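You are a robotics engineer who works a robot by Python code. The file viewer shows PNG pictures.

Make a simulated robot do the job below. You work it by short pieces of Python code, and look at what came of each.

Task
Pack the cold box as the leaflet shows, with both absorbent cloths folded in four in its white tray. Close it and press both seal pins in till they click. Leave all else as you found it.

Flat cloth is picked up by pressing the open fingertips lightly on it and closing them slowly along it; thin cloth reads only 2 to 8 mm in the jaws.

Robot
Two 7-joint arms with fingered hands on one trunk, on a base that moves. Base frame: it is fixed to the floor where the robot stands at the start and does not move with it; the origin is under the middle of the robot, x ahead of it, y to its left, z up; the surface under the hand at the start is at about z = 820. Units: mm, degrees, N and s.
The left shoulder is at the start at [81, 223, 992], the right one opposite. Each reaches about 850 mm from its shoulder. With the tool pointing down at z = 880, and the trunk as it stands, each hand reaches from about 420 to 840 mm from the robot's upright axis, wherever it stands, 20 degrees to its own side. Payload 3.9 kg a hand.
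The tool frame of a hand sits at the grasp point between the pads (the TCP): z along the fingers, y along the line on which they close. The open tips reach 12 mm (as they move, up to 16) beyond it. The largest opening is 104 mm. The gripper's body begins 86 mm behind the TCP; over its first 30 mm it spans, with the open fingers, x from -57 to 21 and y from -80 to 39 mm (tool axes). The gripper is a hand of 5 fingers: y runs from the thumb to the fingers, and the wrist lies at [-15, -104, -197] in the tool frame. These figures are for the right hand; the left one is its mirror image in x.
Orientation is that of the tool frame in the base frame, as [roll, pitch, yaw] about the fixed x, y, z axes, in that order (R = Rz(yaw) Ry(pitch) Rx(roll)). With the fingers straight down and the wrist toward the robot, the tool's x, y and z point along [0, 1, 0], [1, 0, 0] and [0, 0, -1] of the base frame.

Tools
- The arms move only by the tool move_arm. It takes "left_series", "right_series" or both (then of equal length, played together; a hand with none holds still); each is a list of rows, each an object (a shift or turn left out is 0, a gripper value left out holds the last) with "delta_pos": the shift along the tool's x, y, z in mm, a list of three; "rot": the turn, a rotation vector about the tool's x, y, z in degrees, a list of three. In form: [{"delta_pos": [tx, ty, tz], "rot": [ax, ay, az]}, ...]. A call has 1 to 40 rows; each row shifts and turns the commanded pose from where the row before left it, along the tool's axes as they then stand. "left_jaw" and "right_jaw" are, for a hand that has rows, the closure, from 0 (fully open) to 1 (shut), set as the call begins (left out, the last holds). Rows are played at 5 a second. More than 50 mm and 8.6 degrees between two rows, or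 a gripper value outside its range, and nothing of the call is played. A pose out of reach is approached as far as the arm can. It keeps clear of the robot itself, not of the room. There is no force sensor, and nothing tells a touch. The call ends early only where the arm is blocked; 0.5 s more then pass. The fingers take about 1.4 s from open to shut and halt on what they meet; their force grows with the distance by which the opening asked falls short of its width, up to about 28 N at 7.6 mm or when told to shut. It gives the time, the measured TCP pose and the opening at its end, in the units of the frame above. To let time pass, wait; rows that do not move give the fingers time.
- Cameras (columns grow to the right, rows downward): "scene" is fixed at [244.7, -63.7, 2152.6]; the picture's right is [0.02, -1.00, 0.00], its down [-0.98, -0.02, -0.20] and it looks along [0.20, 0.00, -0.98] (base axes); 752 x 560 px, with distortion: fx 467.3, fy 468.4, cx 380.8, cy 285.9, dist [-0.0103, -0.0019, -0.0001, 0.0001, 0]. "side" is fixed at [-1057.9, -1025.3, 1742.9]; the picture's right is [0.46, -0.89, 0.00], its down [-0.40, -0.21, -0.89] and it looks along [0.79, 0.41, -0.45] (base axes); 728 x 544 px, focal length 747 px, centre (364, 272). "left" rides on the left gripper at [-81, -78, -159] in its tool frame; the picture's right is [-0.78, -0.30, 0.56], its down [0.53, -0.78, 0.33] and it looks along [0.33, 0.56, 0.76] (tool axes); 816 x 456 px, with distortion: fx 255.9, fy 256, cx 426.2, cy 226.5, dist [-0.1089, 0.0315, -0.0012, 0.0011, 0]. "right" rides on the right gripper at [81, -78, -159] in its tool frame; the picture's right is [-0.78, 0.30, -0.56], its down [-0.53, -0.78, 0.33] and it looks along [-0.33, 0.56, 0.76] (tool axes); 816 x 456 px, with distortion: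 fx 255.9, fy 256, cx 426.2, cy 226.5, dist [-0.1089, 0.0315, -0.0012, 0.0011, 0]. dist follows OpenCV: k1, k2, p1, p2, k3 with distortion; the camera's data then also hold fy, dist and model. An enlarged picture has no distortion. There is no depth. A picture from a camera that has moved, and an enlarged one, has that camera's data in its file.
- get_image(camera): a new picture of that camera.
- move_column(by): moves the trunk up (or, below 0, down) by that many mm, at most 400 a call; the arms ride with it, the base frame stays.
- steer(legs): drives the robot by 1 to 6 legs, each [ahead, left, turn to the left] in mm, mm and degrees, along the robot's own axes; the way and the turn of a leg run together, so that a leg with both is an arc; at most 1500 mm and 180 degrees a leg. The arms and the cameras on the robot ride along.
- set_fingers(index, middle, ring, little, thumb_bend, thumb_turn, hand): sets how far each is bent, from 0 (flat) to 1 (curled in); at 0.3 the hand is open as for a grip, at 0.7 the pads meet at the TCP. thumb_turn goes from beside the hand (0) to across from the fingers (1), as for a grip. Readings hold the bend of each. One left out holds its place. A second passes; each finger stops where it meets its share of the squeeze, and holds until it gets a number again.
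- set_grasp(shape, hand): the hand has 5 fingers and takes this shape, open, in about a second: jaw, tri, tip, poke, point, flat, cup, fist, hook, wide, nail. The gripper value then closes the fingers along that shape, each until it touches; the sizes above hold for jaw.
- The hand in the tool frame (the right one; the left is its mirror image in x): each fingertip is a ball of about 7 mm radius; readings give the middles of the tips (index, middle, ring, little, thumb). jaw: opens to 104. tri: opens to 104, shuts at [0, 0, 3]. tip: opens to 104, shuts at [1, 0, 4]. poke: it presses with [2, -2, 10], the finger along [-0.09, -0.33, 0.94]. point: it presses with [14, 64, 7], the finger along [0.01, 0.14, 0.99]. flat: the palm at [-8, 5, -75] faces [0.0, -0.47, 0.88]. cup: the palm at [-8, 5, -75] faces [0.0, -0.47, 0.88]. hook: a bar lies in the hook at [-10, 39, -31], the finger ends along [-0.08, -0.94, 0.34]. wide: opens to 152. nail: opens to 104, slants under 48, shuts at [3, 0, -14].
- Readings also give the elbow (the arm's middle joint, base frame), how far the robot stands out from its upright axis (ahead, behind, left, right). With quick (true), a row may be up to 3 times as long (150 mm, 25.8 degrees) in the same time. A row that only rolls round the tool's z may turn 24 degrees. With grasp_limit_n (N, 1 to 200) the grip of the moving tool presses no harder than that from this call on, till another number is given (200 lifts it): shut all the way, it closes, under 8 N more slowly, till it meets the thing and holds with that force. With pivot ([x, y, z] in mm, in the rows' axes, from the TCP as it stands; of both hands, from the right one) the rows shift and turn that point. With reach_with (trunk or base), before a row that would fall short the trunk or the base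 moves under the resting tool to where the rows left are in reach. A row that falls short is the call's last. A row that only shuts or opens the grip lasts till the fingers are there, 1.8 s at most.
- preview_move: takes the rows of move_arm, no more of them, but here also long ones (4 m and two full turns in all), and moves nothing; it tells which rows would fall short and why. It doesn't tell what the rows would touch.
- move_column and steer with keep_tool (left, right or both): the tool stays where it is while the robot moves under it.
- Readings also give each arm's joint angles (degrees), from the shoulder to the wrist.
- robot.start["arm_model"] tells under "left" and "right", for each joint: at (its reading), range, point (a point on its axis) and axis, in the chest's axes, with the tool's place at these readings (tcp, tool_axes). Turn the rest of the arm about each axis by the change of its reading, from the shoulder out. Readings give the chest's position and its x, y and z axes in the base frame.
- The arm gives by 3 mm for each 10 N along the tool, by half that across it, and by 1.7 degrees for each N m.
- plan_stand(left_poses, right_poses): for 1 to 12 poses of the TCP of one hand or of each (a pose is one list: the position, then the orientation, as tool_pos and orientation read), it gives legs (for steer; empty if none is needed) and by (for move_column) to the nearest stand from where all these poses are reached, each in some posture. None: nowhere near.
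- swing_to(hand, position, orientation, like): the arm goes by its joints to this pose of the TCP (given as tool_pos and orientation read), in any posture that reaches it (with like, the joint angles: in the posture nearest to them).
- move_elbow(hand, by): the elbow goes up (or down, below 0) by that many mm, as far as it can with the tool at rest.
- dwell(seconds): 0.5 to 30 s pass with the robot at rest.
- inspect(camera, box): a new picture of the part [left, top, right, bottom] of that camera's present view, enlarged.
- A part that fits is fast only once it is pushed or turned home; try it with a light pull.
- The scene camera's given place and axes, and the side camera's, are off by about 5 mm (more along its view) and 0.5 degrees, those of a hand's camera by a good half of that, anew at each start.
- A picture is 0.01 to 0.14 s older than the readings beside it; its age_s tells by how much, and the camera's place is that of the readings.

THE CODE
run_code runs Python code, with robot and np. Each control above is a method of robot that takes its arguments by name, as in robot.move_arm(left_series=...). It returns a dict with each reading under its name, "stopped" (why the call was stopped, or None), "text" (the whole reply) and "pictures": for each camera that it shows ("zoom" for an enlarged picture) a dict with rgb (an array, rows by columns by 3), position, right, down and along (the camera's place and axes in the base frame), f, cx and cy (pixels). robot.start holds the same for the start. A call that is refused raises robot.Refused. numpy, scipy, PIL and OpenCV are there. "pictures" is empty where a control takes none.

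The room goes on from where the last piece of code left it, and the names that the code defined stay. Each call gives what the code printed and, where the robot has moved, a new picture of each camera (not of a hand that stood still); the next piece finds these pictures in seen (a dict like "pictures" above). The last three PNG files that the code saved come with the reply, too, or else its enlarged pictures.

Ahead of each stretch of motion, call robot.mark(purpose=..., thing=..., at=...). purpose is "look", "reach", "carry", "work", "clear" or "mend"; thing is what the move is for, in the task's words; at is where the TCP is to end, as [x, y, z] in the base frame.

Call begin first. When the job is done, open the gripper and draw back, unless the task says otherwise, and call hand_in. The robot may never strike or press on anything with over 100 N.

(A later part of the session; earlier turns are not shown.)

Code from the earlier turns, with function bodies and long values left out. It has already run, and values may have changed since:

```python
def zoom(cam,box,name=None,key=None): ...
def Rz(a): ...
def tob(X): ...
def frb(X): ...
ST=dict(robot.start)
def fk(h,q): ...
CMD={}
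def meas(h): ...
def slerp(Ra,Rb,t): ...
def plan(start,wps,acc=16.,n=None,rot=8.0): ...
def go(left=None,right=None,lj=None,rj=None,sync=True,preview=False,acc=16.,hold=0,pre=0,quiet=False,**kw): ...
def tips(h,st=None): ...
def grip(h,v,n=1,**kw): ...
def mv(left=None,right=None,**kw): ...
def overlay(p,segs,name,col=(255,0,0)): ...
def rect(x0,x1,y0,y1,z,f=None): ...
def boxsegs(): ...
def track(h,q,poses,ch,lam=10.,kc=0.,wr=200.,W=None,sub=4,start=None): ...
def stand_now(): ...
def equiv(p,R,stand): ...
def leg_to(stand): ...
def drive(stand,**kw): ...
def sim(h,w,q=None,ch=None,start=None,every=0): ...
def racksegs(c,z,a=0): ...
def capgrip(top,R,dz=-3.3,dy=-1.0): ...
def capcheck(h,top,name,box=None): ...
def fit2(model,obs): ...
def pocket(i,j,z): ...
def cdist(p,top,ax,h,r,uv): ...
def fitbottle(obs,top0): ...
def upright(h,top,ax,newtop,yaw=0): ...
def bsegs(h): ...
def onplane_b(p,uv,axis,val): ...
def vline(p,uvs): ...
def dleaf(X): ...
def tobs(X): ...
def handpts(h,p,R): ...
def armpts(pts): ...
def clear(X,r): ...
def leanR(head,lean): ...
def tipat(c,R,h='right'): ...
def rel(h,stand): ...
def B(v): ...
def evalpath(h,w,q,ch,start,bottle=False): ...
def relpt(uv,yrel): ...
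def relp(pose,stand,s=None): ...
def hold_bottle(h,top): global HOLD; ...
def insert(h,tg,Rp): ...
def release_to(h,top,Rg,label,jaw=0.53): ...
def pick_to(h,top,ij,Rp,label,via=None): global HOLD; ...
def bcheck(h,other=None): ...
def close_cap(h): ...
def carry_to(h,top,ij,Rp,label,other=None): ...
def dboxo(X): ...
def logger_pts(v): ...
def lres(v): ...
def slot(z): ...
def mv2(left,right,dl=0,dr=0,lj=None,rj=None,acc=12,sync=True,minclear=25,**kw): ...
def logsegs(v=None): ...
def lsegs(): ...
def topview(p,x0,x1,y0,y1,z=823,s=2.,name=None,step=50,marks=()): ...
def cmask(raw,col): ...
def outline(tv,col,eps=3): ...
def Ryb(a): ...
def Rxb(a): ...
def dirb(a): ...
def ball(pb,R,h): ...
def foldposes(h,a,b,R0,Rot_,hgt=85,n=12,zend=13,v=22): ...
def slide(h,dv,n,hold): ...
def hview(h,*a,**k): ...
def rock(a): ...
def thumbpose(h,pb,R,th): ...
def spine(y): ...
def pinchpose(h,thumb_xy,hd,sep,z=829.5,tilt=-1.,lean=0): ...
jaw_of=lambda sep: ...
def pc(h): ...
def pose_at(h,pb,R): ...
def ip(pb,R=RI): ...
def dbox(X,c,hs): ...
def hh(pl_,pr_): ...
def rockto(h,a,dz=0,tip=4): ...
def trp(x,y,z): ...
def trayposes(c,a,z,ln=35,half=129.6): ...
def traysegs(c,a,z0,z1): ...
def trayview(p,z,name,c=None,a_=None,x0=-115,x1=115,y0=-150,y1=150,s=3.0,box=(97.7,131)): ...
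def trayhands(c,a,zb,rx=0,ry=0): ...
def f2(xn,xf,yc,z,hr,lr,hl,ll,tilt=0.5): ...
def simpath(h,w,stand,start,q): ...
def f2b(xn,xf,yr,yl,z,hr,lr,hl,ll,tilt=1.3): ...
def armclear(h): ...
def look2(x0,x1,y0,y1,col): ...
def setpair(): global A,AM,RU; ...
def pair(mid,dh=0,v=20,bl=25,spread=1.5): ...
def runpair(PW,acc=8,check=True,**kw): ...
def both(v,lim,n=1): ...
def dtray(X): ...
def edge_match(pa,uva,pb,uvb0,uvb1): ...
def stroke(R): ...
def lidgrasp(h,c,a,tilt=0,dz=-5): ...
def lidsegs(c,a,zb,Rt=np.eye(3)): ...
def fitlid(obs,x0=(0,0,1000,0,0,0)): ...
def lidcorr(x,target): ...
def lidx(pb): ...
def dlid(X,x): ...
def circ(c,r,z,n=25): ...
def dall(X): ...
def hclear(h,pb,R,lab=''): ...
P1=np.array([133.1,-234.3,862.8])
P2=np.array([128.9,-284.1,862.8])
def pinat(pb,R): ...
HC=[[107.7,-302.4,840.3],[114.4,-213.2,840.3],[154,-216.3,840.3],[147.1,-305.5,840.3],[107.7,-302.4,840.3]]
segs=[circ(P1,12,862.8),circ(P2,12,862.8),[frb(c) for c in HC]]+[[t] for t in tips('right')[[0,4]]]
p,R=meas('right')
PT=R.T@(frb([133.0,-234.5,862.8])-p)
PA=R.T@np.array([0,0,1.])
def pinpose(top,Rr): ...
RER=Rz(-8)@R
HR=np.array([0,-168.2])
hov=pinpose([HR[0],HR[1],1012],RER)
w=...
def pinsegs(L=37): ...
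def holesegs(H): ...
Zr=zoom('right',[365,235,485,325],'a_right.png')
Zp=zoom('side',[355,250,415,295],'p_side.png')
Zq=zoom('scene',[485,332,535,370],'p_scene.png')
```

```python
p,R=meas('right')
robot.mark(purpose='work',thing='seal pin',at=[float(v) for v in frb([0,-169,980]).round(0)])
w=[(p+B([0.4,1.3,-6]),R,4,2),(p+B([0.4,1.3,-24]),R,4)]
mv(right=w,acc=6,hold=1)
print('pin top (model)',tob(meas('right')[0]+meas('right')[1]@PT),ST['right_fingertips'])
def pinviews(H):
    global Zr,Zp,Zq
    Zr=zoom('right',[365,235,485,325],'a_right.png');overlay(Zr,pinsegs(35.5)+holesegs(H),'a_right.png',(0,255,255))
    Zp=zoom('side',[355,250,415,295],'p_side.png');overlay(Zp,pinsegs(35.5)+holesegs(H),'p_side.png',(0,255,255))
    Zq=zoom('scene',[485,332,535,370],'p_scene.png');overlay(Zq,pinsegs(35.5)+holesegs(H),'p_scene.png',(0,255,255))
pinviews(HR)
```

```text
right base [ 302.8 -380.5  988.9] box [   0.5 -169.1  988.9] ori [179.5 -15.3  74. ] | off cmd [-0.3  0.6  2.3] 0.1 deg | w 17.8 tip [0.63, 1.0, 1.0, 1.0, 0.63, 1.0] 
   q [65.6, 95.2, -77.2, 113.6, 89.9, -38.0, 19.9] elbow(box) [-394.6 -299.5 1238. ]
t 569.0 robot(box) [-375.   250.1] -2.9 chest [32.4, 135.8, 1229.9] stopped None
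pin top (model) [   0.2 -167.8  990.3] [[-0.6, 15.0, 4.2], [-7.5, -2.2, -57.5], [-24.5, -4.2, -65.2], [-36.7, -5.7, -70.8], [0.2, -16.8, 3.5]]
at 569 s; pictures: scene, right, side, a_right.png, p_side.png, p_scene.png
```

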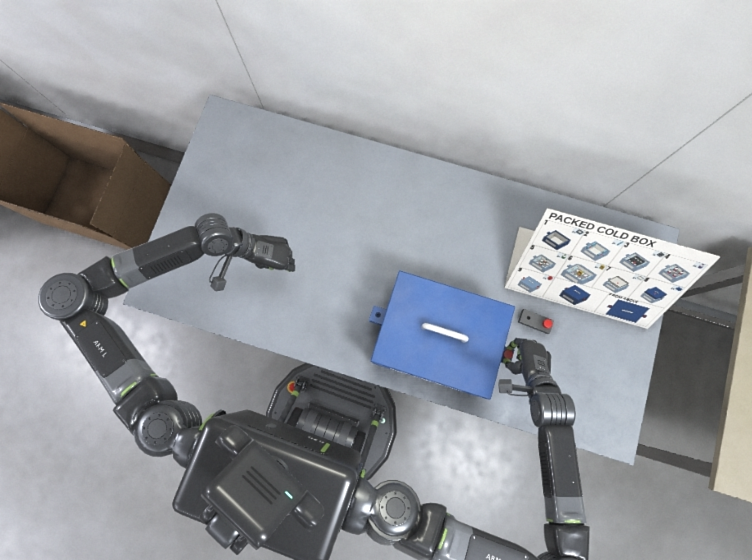

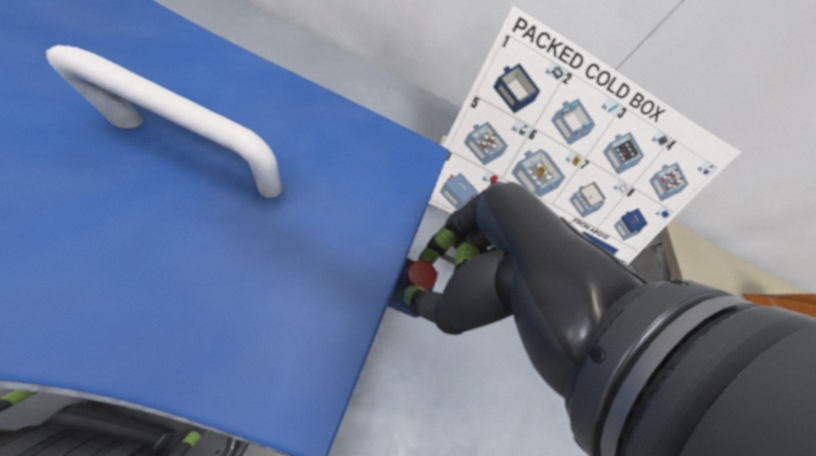

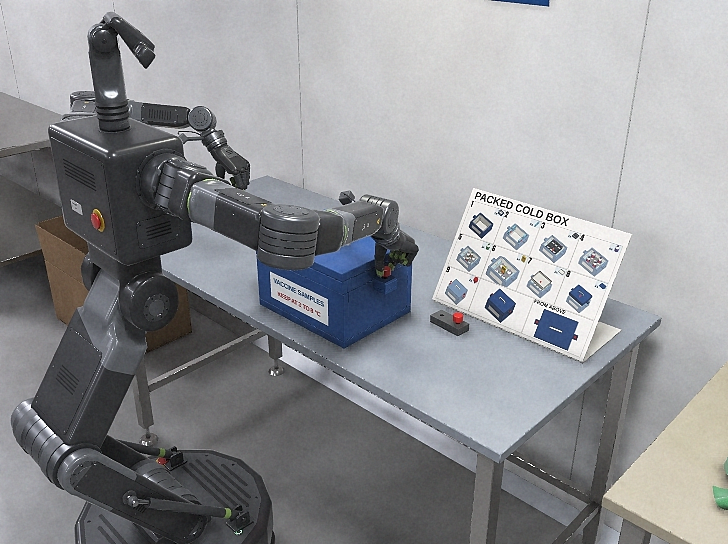

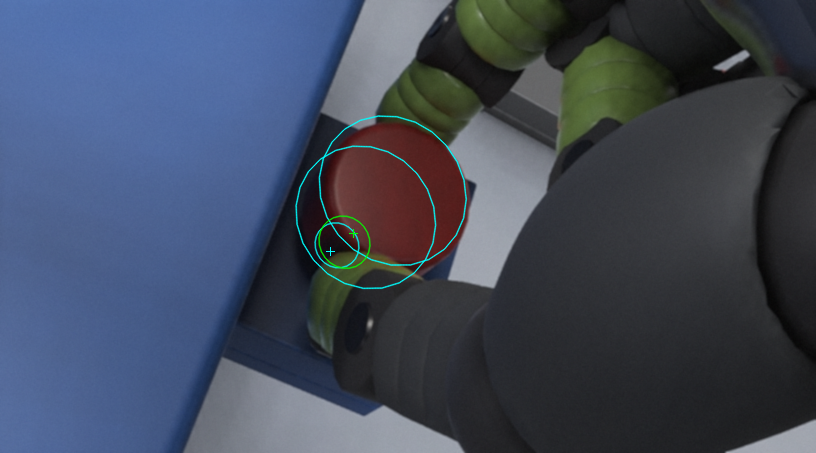

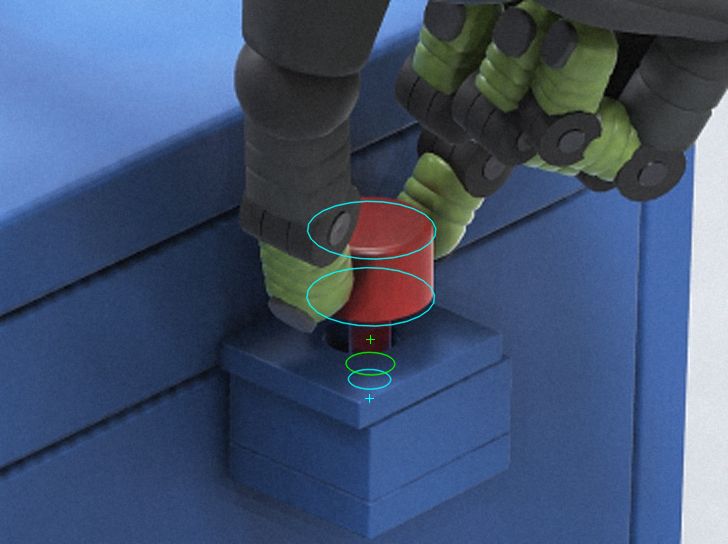

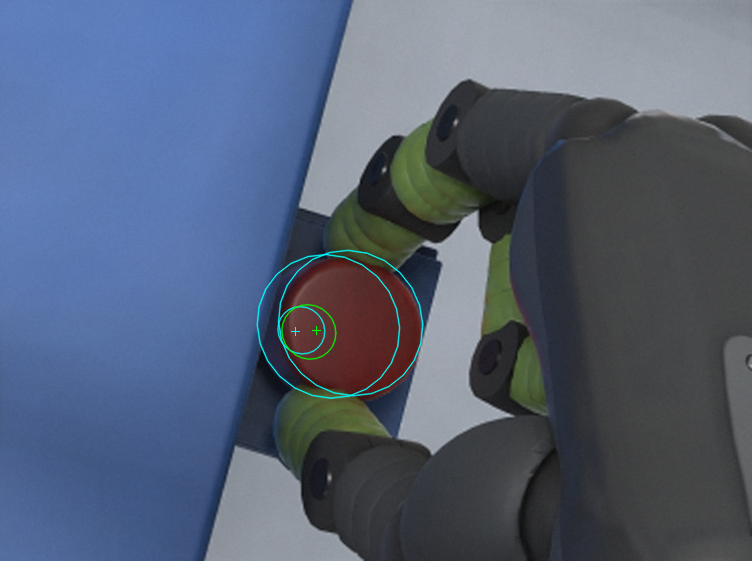

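```python
pc_,Rc_=CMD['right']
r=go(right=[(pc_+B([0,0,-8]),Rc_,2.5)],sync=False,acc=6,hold=1,rj=1.0,grasp_limit_n=22)
print('pin top (model)',tob(meas('right')[0]+meas('right')[1]@PT),ST['right_fingertips'])
pinviews(HR)
```

```text
right base [ 302.9 -380.6  984. ] box [   0.6 -169.1  984. ] ori [179.3 -15.3  74.1] | off cmd [-0.2  0.5  5.4] 0.3 deg | w 17.6 tip [0.64, 1.0, 1.0, 1.0, 0.63, 1.0] 
   q [65.0, 94.8, -77.6, 113.3, 89.5, -37.0, 20.0] elbow(box) [-392.4 -299.9 1238. ]
t 570.5 robot(box) [-375.   250.1] -2.9 chest [31.4, 136.3, 1229.9] stopped None
pin top (model) [   0.3 -167.8  985.4] [[1.9, 15.4, 3.8], [-9.5, -1.7, -57.9], [-24.5, -4.2, -65.2], [-36.7, -5.7, -70.8], [-0.4, -15.9, 3.0]]
at 571 s; pictures: scene, right, side, a_right.png, p_side.png, p_scene.png
```

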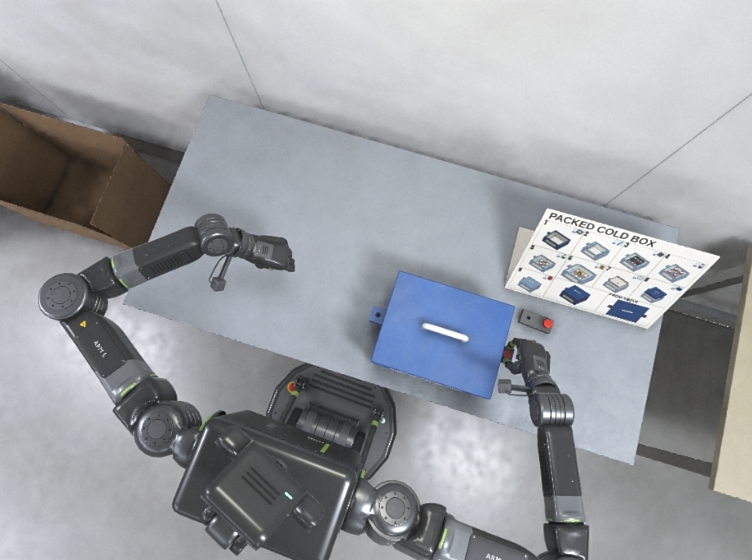

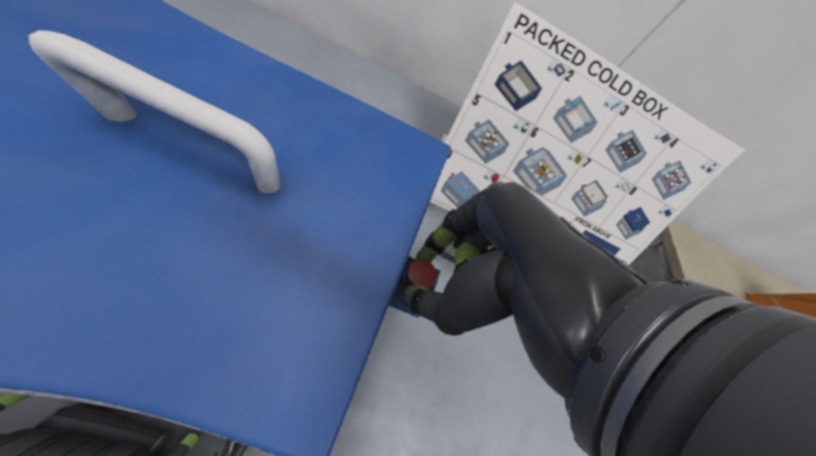

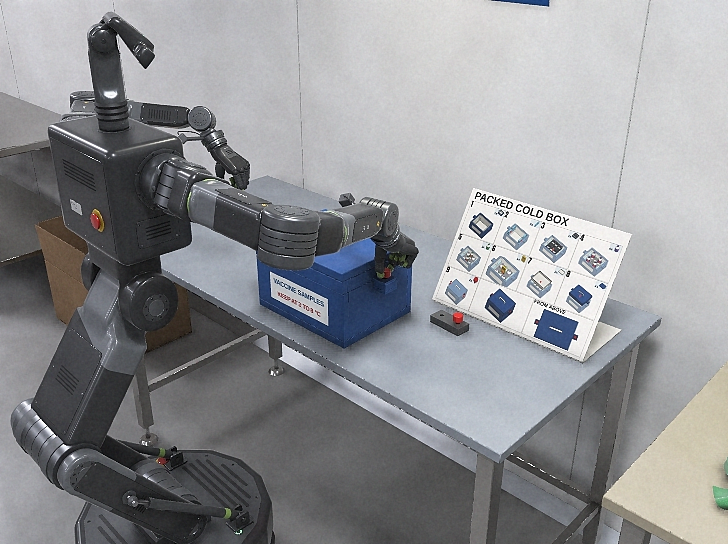

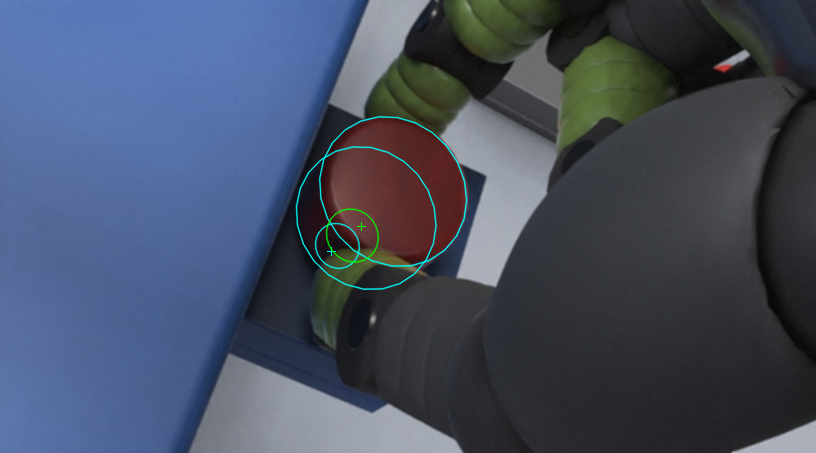

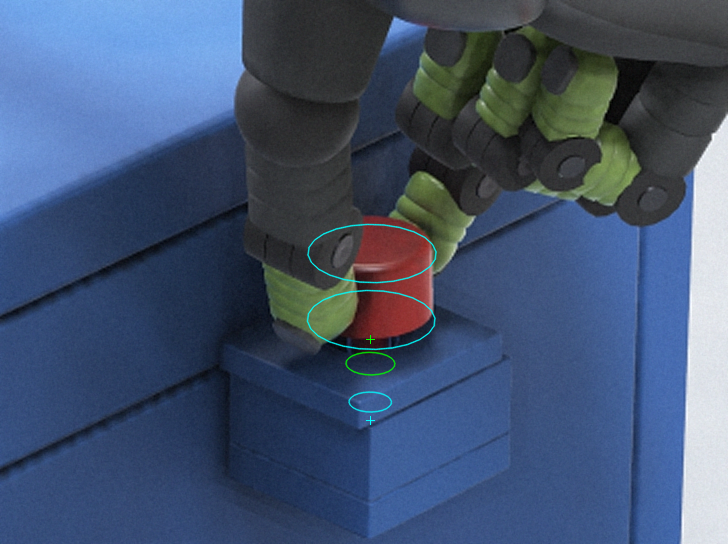

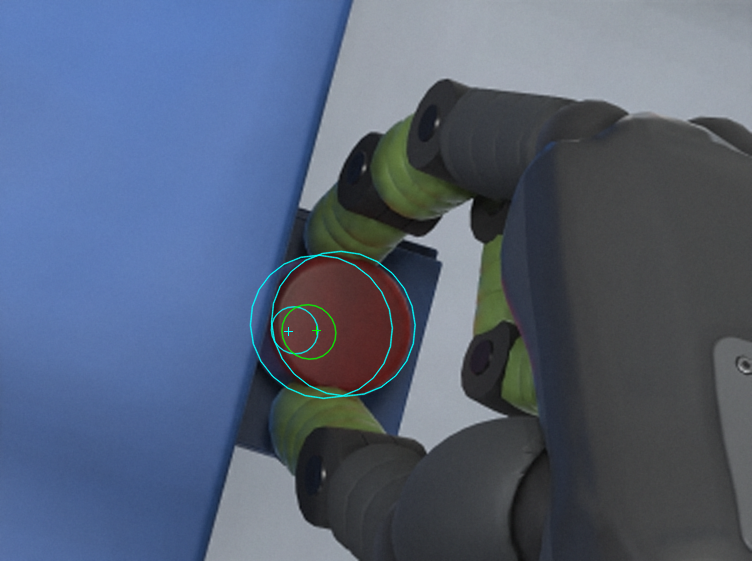

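```python
pc_,Rc_=CMD['right']
r=go(right=[(pc_+B([0,-0.2,-5]),Rc_,2)],sync=False,acc=6,hold=1)
print('pin top (model)',tob(meas('right')[0]+meas('right')[1]@PT),ST['right_fingertips'])
pinviews(HR)
```

```text
right base [ 302.8 -380.9  980.2] box [   0.6 -169.5  980.2] ori [179.5 -15.2  74. ] | off cmd [-0.3  0.4  6.6] 0.1 deg | w 17.8 tip [0.63, 1.0, 1.0, 1.0, 0.62, 1.0] 
   q [64.6, 94.6, -77.8, 113.1, 89.0, -36.7, 20.1] elbow(box) [-391.5 -299.6 1237. ]
t 571.5 robot(box) [-375.   250.1] -2.9 chest [31.5, 136.2, 1230.0] stopped None
pin top (model) [   0.3 -168.1  981.6] [[2.9, 14.5, 4.1], [-9.5, -1.7, -57.9], [-24.5, -4.2, -65.2], [-36.7, -5.7, -70.8], [0.4, -15.7, 1.7]]
at 572 s; pictures: scene, right, side, a_right.png, p_side.png, p_scene.png
```

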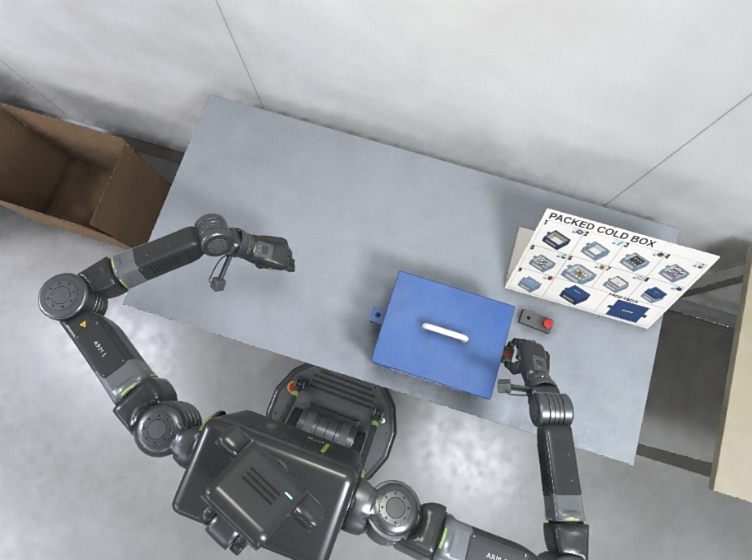

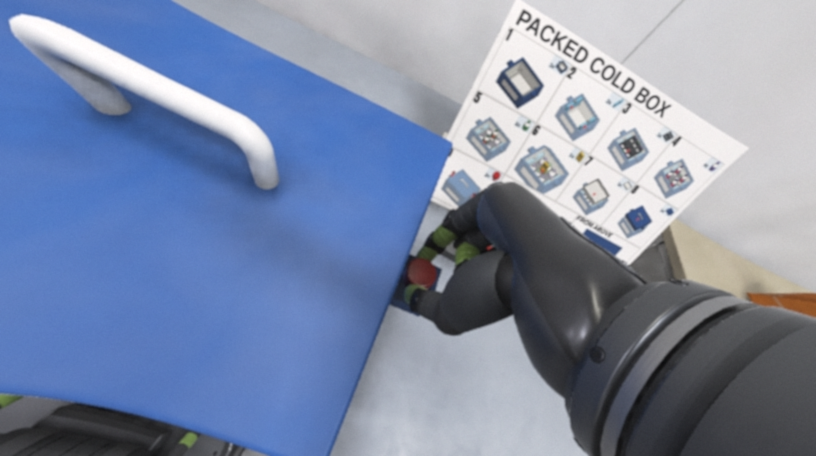

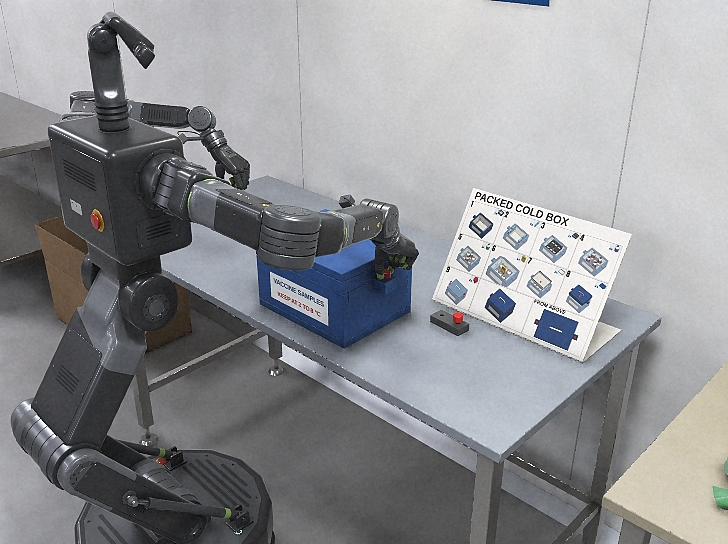

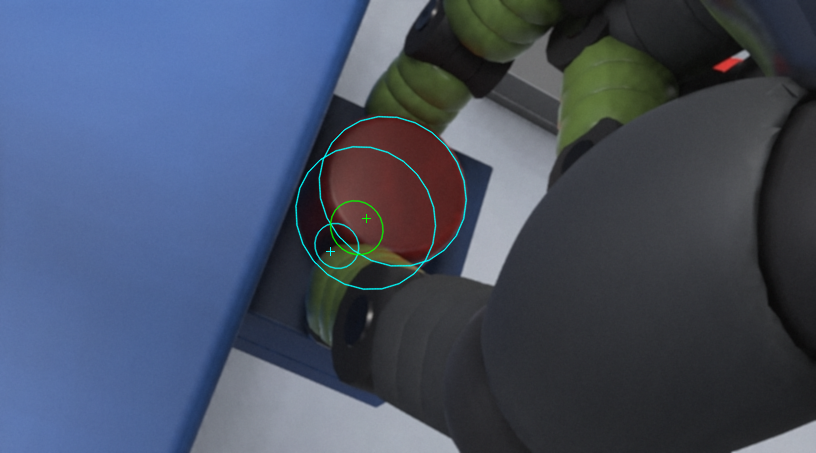

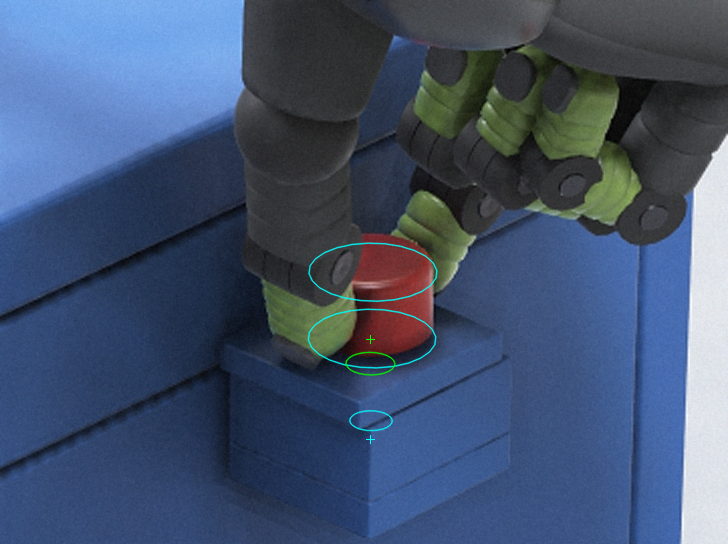

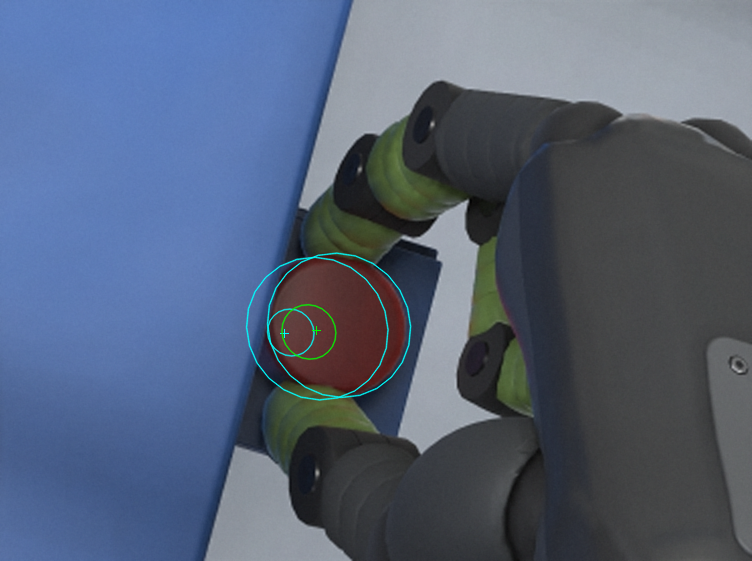

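```python
Zp0=zoom('side',[370,258,406,285],'p0.png')
pc_,Rc_=CMD['right']
r=go(right=[(pc_+B([0,0,8.8]),Rc_,2.5)],sync=False,acc=6,hold=1)
print('pin top (model)',tob(meas('right')[0]+meas('right')[1]@PT),ST['right_fingertips'])
Zp1=zoom('side',[370,258,406,285],'p1.png')
for z,n in((Zp0,'p0.png'),(Zp1,'p1.png')):overlay(z,[circ(HR,12,984),circ(HR,12,970)],n,(0,255,255))
```

```text
right base [ 302.7 -381.2  981. ] box [   0.6 -169.8  981. ] ori [179.9 -15.2  74. ] | off cmd [-0.4  0.1 -1.4] 0.3 deg | w 17.2 tip [0.63, 1.0, 1.0, 1.0, 0.62, 1.0] 
   q [64.7, 94.8, -77.5, 113.4, 89.3, -37.4, 20.1] elbow(box) [-392.4 -299.9 1237. ]
t 572.6 robot(box) [-374.9  250.1] -2.9 chest [33.1, 134.7, 1229.8] stopped None
pin top (model) [   0.3 -168.5  982.4] [[3.7, 15.6, 3.6], [-9.5, -1.7, -57.9], [-24.5, -4.2, -65.2], [-36.7, -5.7, -70.8], [1.7, -16.0, 3.1]]
at 573 s; pictures: scene, side, p0.png, p1.png
```

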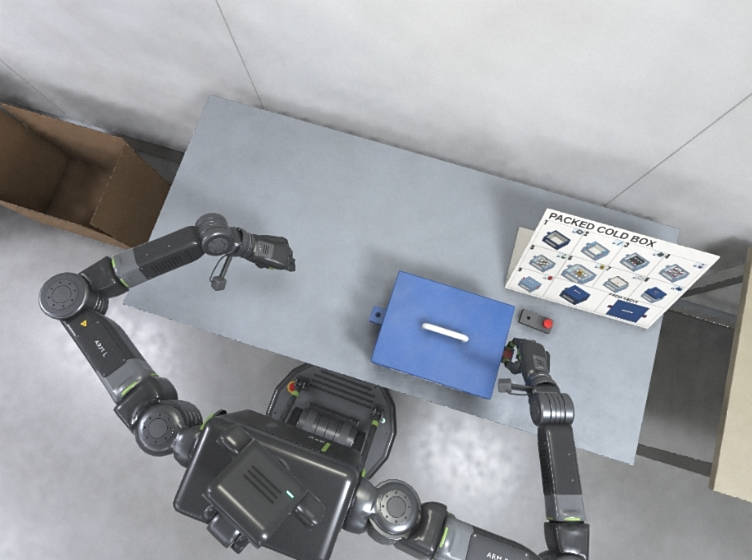

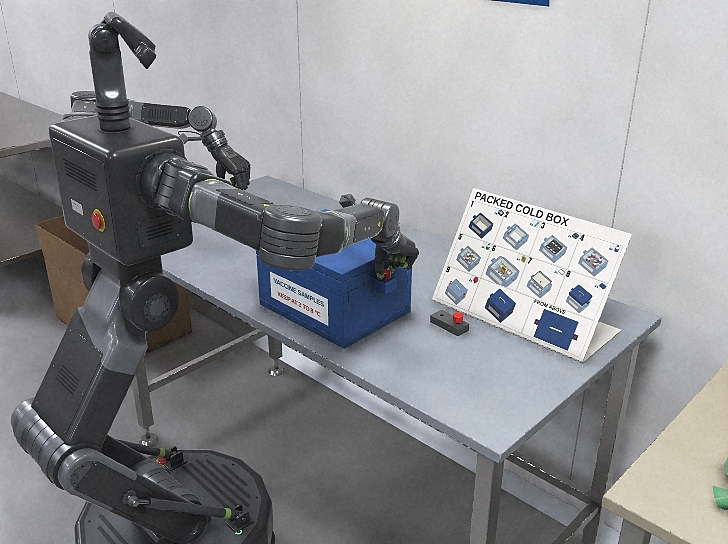

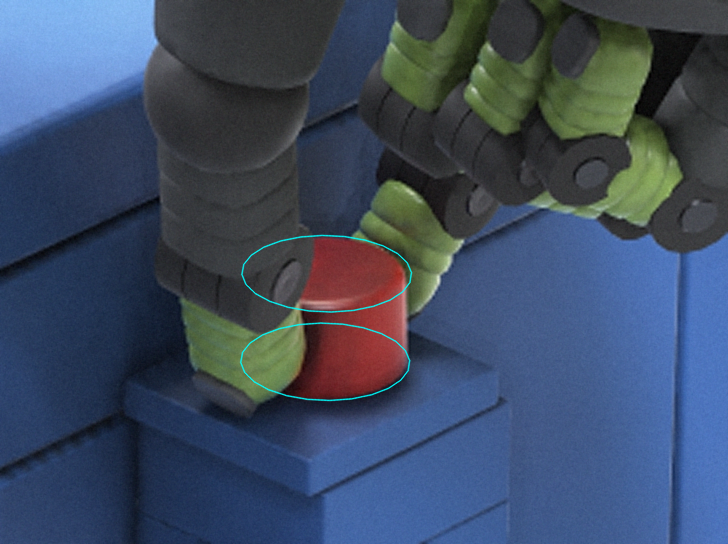

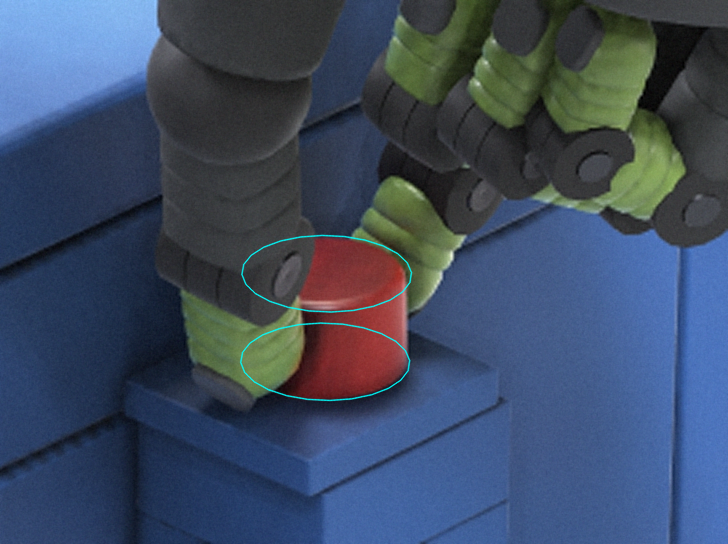

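```python
Za=zoom('side',[368,268,408,298],'p0.png');Zb=zoom('side',[426,302,476,340],'p1.png')
def ticks(xy,zs): return [[frb([xy[0]-1,xy[1]+1,z]),frb([xy[0]+1,xy[1]-1,z])] for z in zs]
overlay(Za,ticks((21.5,-189.5),[962,948,946,940])+ticks((-21.5,149*-1+1.5),[962,948,946,940]),'p0o.png',(255,255,0))
```

```text
at 573 s; pictures: p0.png, p1.png, p0o.png
```

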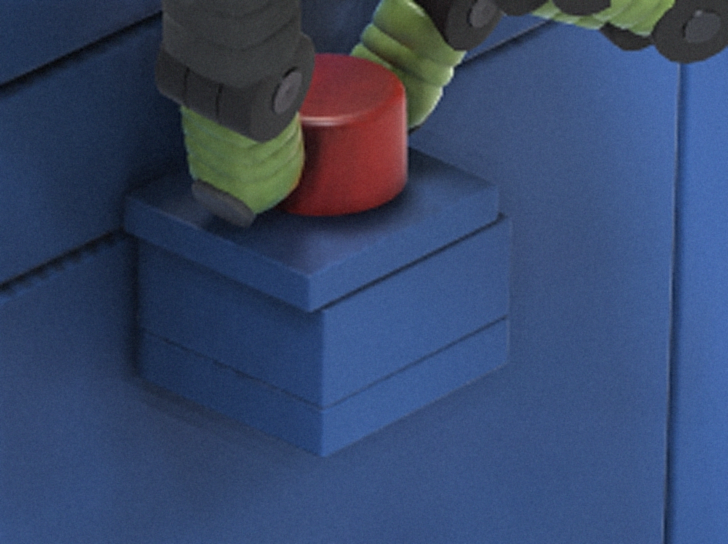

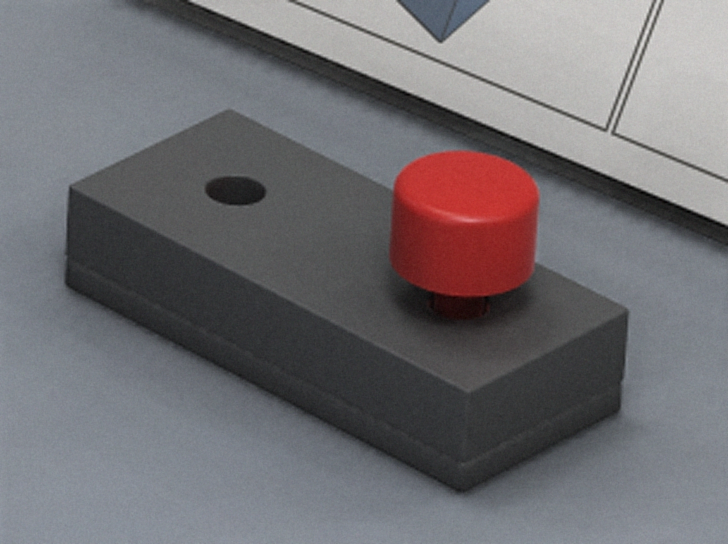

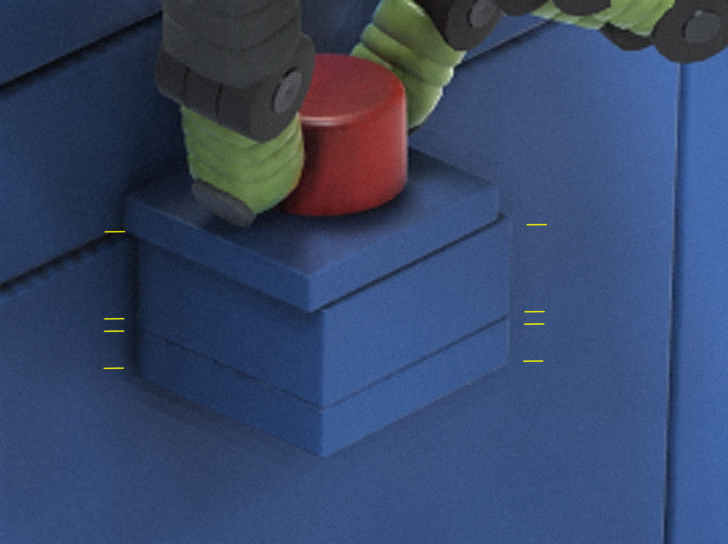

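```python
p,R=meas('right');pc_,Rc_=CMD['right']
above=pinat([0.2,-168.1,997.5],Rc_)
robot.mark(purpose='work',thing='seal pin',at=[float(v) for v in pinat([0.2,-168.1,989],Rc_).round(0)])
r=go(right=[(pc_+B([0,0,8]),Rc_,8,3),(above,Rc_,8)],sync=False,acc=10,pre=2,rj=jaw_of(46))
r=go(right=[(pinat([0.2,-168.1,994],Rc_),Rc_,2)],sync=False,acc=10,pre=2,rj=1.0,grasp_limit_n=12)
print(ST['right_fingertips'],tobs(tips('right'))[[0,4]].round(1))
def pinz(n='p1.png',zs=(984,970,981.7,967.7)):
    z=zoom('side',[370,258,406,285]);overlay(z,[circ(HR,12,zs[0]),circ(HR,12,zs[1]),(circ(HR,12,zs[3]),(255,255,0))],n,(0,255,255));return z
pinz()
Zq=zoom('scene',[485,332,535,370],'p_scene.png')
```

```text
right base [ 302.6 -379.6 1000.8] box [   0.  -168.3 1000.8] ori [179.8 -15.2  74. ] | off cmd [0.1 0.7 0. ] 0.2 deg | w 32.3 tip [0.58, 0.93, 0.95, 0.96, 0.58, 1.0] 
   q [66.0, 95.5, -75.3, 114.2, 90.6, -40.5, 20.3] elbow(box) [-396.6 -300.  1240. ]
t 574.9 robot(box) [-375.   250.1] -2.9 chest [32.6, 135.4, 1229.9] stopped None
right base [ 302.5 -379.8  997.4] box [  -0.  -168.5  997.4] ori [179.8 -15.2  74. ] | off cmd [-0.   0.5  0.1] 0.2 deg | w 0.0 tip [0.7, 0.97, 0.99, 1.0, 0.7, 1.0] 
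   q [65.7, 95.4, -75.6, 114.1, 90.4, -39.9, 20.2] elbow(box) [-395.6 -299.8 1240. ]
t 577.4 robot(box) [-375.   250.1] -2.9 chest [32.6, 135.4, 1229.9] stopped None
[[1.9, 3.6, 3.8], [-7.2, -2.9, -54.5], [-24.5, -6.4, -61.0], [-35.9, -6.9, -67.7], [-1.2, -6.5, 2.7]] [[   3.6 -165.7  994.2]
 [  -6.5 -168.9  994.5]]
at 577 s; pictures: scene, right, side, p1.png, p_scene.png
```

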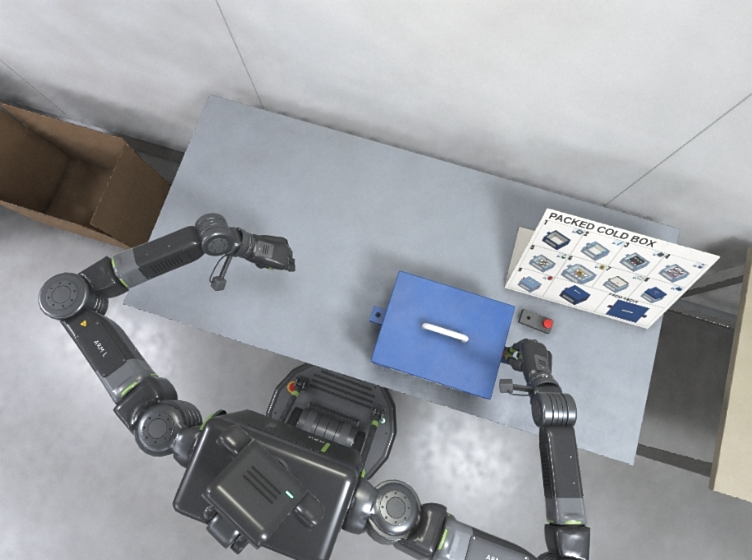

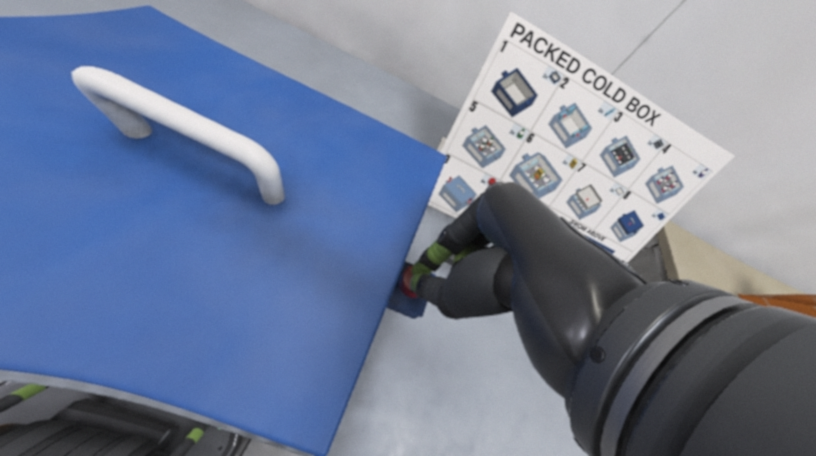

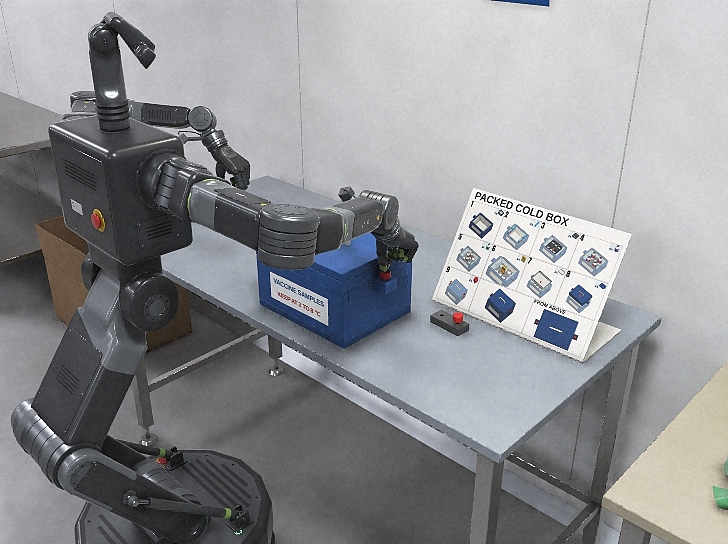

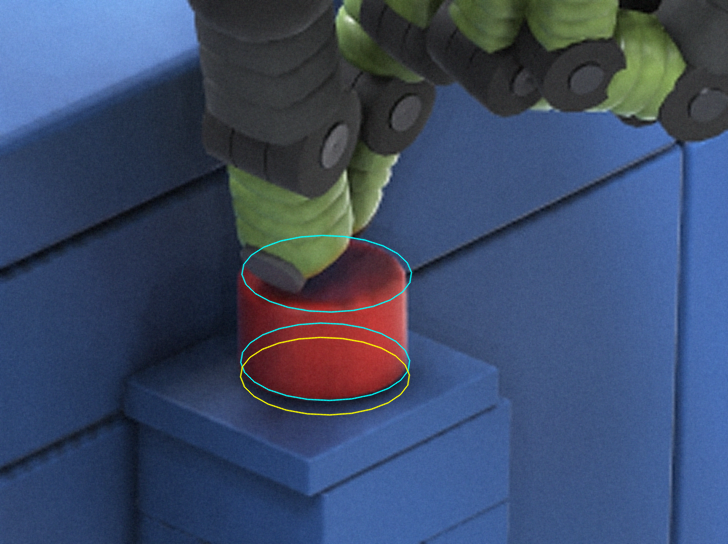

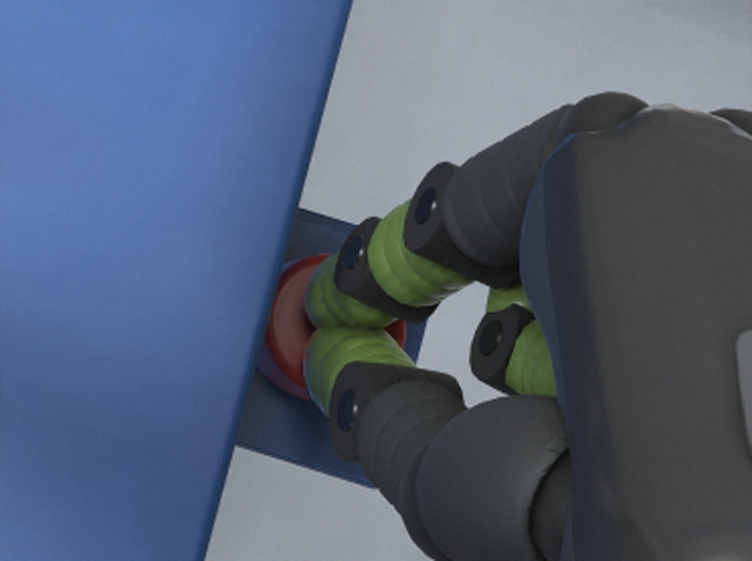

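```python
pc_,Rc_=CMD['right']
r=go(right=[(pc_+B([2.2,0,-1.5]),Rc_,2.5,0.7),(pc_+B([2.2,0,-13.5]),Rc_,2.5)],sync=False,acc=6,hold=1)
print(ST['right_fingertips'],tobs(tips('right'))[[0,4]].round(1))
pinz()
Zq=zoom('scene',[485,332,535,370],'p_scene.png')
```

```text
right base [ 304.2 -381.3  995.2] box [   2.  -169.5  995.2] ori [179.3 -14.9  74. ] | off cmd [-0.4 -0.3 11.4] 0.5 deg | w 0.0 tip [0.7, 1.0, 1.0, 1.0, 0.7, 1.0] 
   q [65.2, 94.7, -75.7, 113.3, 89.7, -39.1, 20.3] elbow(box) [-392.4 -299.9 1238. ]
t 579.2 robot(box) [-375.   250.1] -2.9 chest [30.1, 137.6, 1230.0] stopped None
[[1.9, 3.6, 3.8], [-7.7, -2.2, -58.6], [-25.3, -3.2, -65.3], [-37.8, -5.2, -70.6], [-2.2, -5.1, 3.1]] [[   5.7 -166.6  992.1]
 [  -3.  -170.8  991.6]]
at 579 s; pictures: scene, side, p1.png, p_scene.png
```

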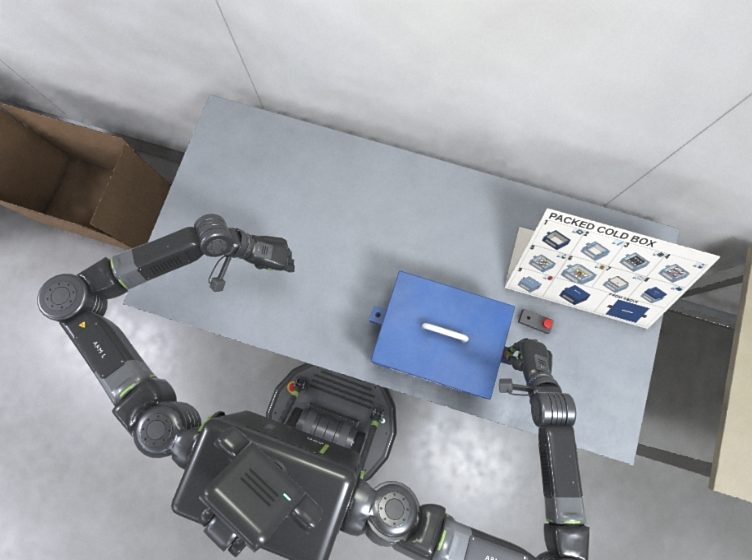

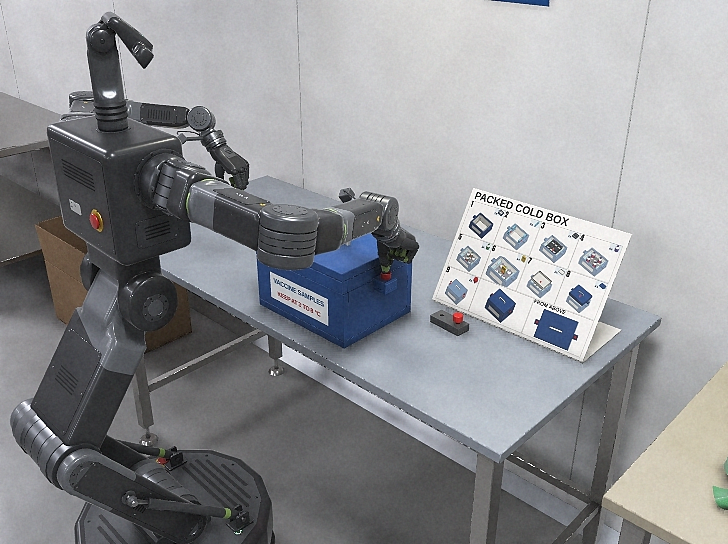

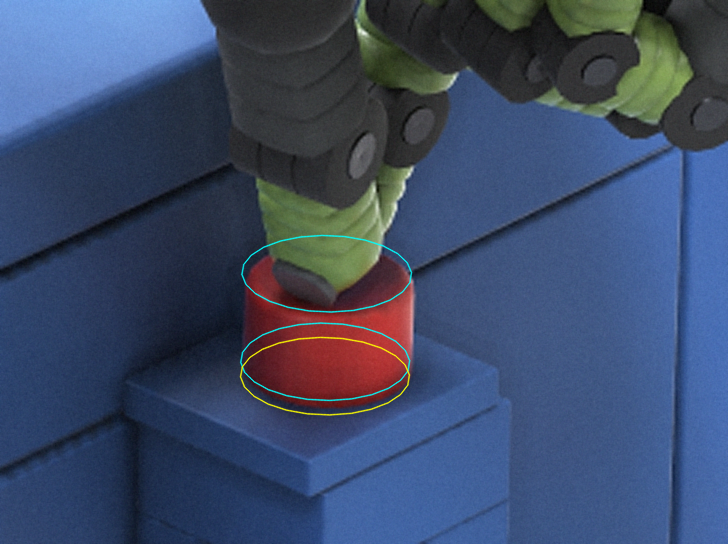

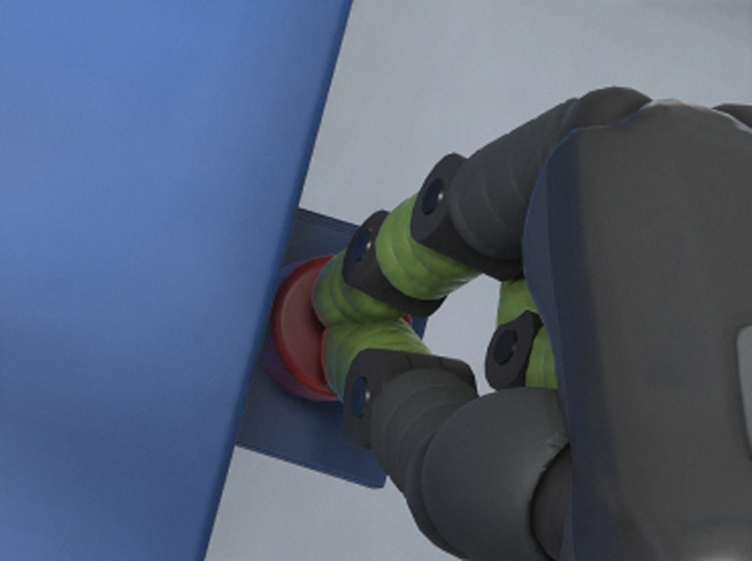

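```python
Zp0=zoom('side',[374,264,400,284],'p0.png')
pc_,Rc_=CMD['right']
r=go(right=[(pc_+B([0,0.6,-3.6]),Rc_,2)],sync=False,acc=6,hold=1)
print(ST['right_fingertips'],tobs(tips('right'))[[0,4]].round(1))
Zp1=zoom('side',[374,264,400,284],'p1.png')
```

```text
right base [ 304.2 -380.9  995. ] box [   1.9 -169.1  995. ] ori [179.2 -14.8  73.9] | off cmd [-0.6 -0.5 14.8] 0.7 deg | w 0.0 tip [0.7, 1.0, 1.0, 1.0, 0.7, 1.0] 
   q [65.0, 94.6, -75.6, 113.2, 89.3, -39.0, 20.6] elbow(box) [-391.5 -299.6 1238. ]
t 580.0 robot(box) [-375.   250.1] -2.9 chest [29.1, 138.4, 1230.0] stopped None
[[1.9, 3.6, 3.8], [-7.7, -2.2, -58.6], [-25.3, -3.2, -65.3], [-37.8, -5.2, -70.6], [-2.2, -5.1, 3.1]] [[   5.6 -166.3  991.9]
 [  -3.1 -170.4  991.4]]
at 580 s; pictures: scene, side, p0.png, p1.png
```

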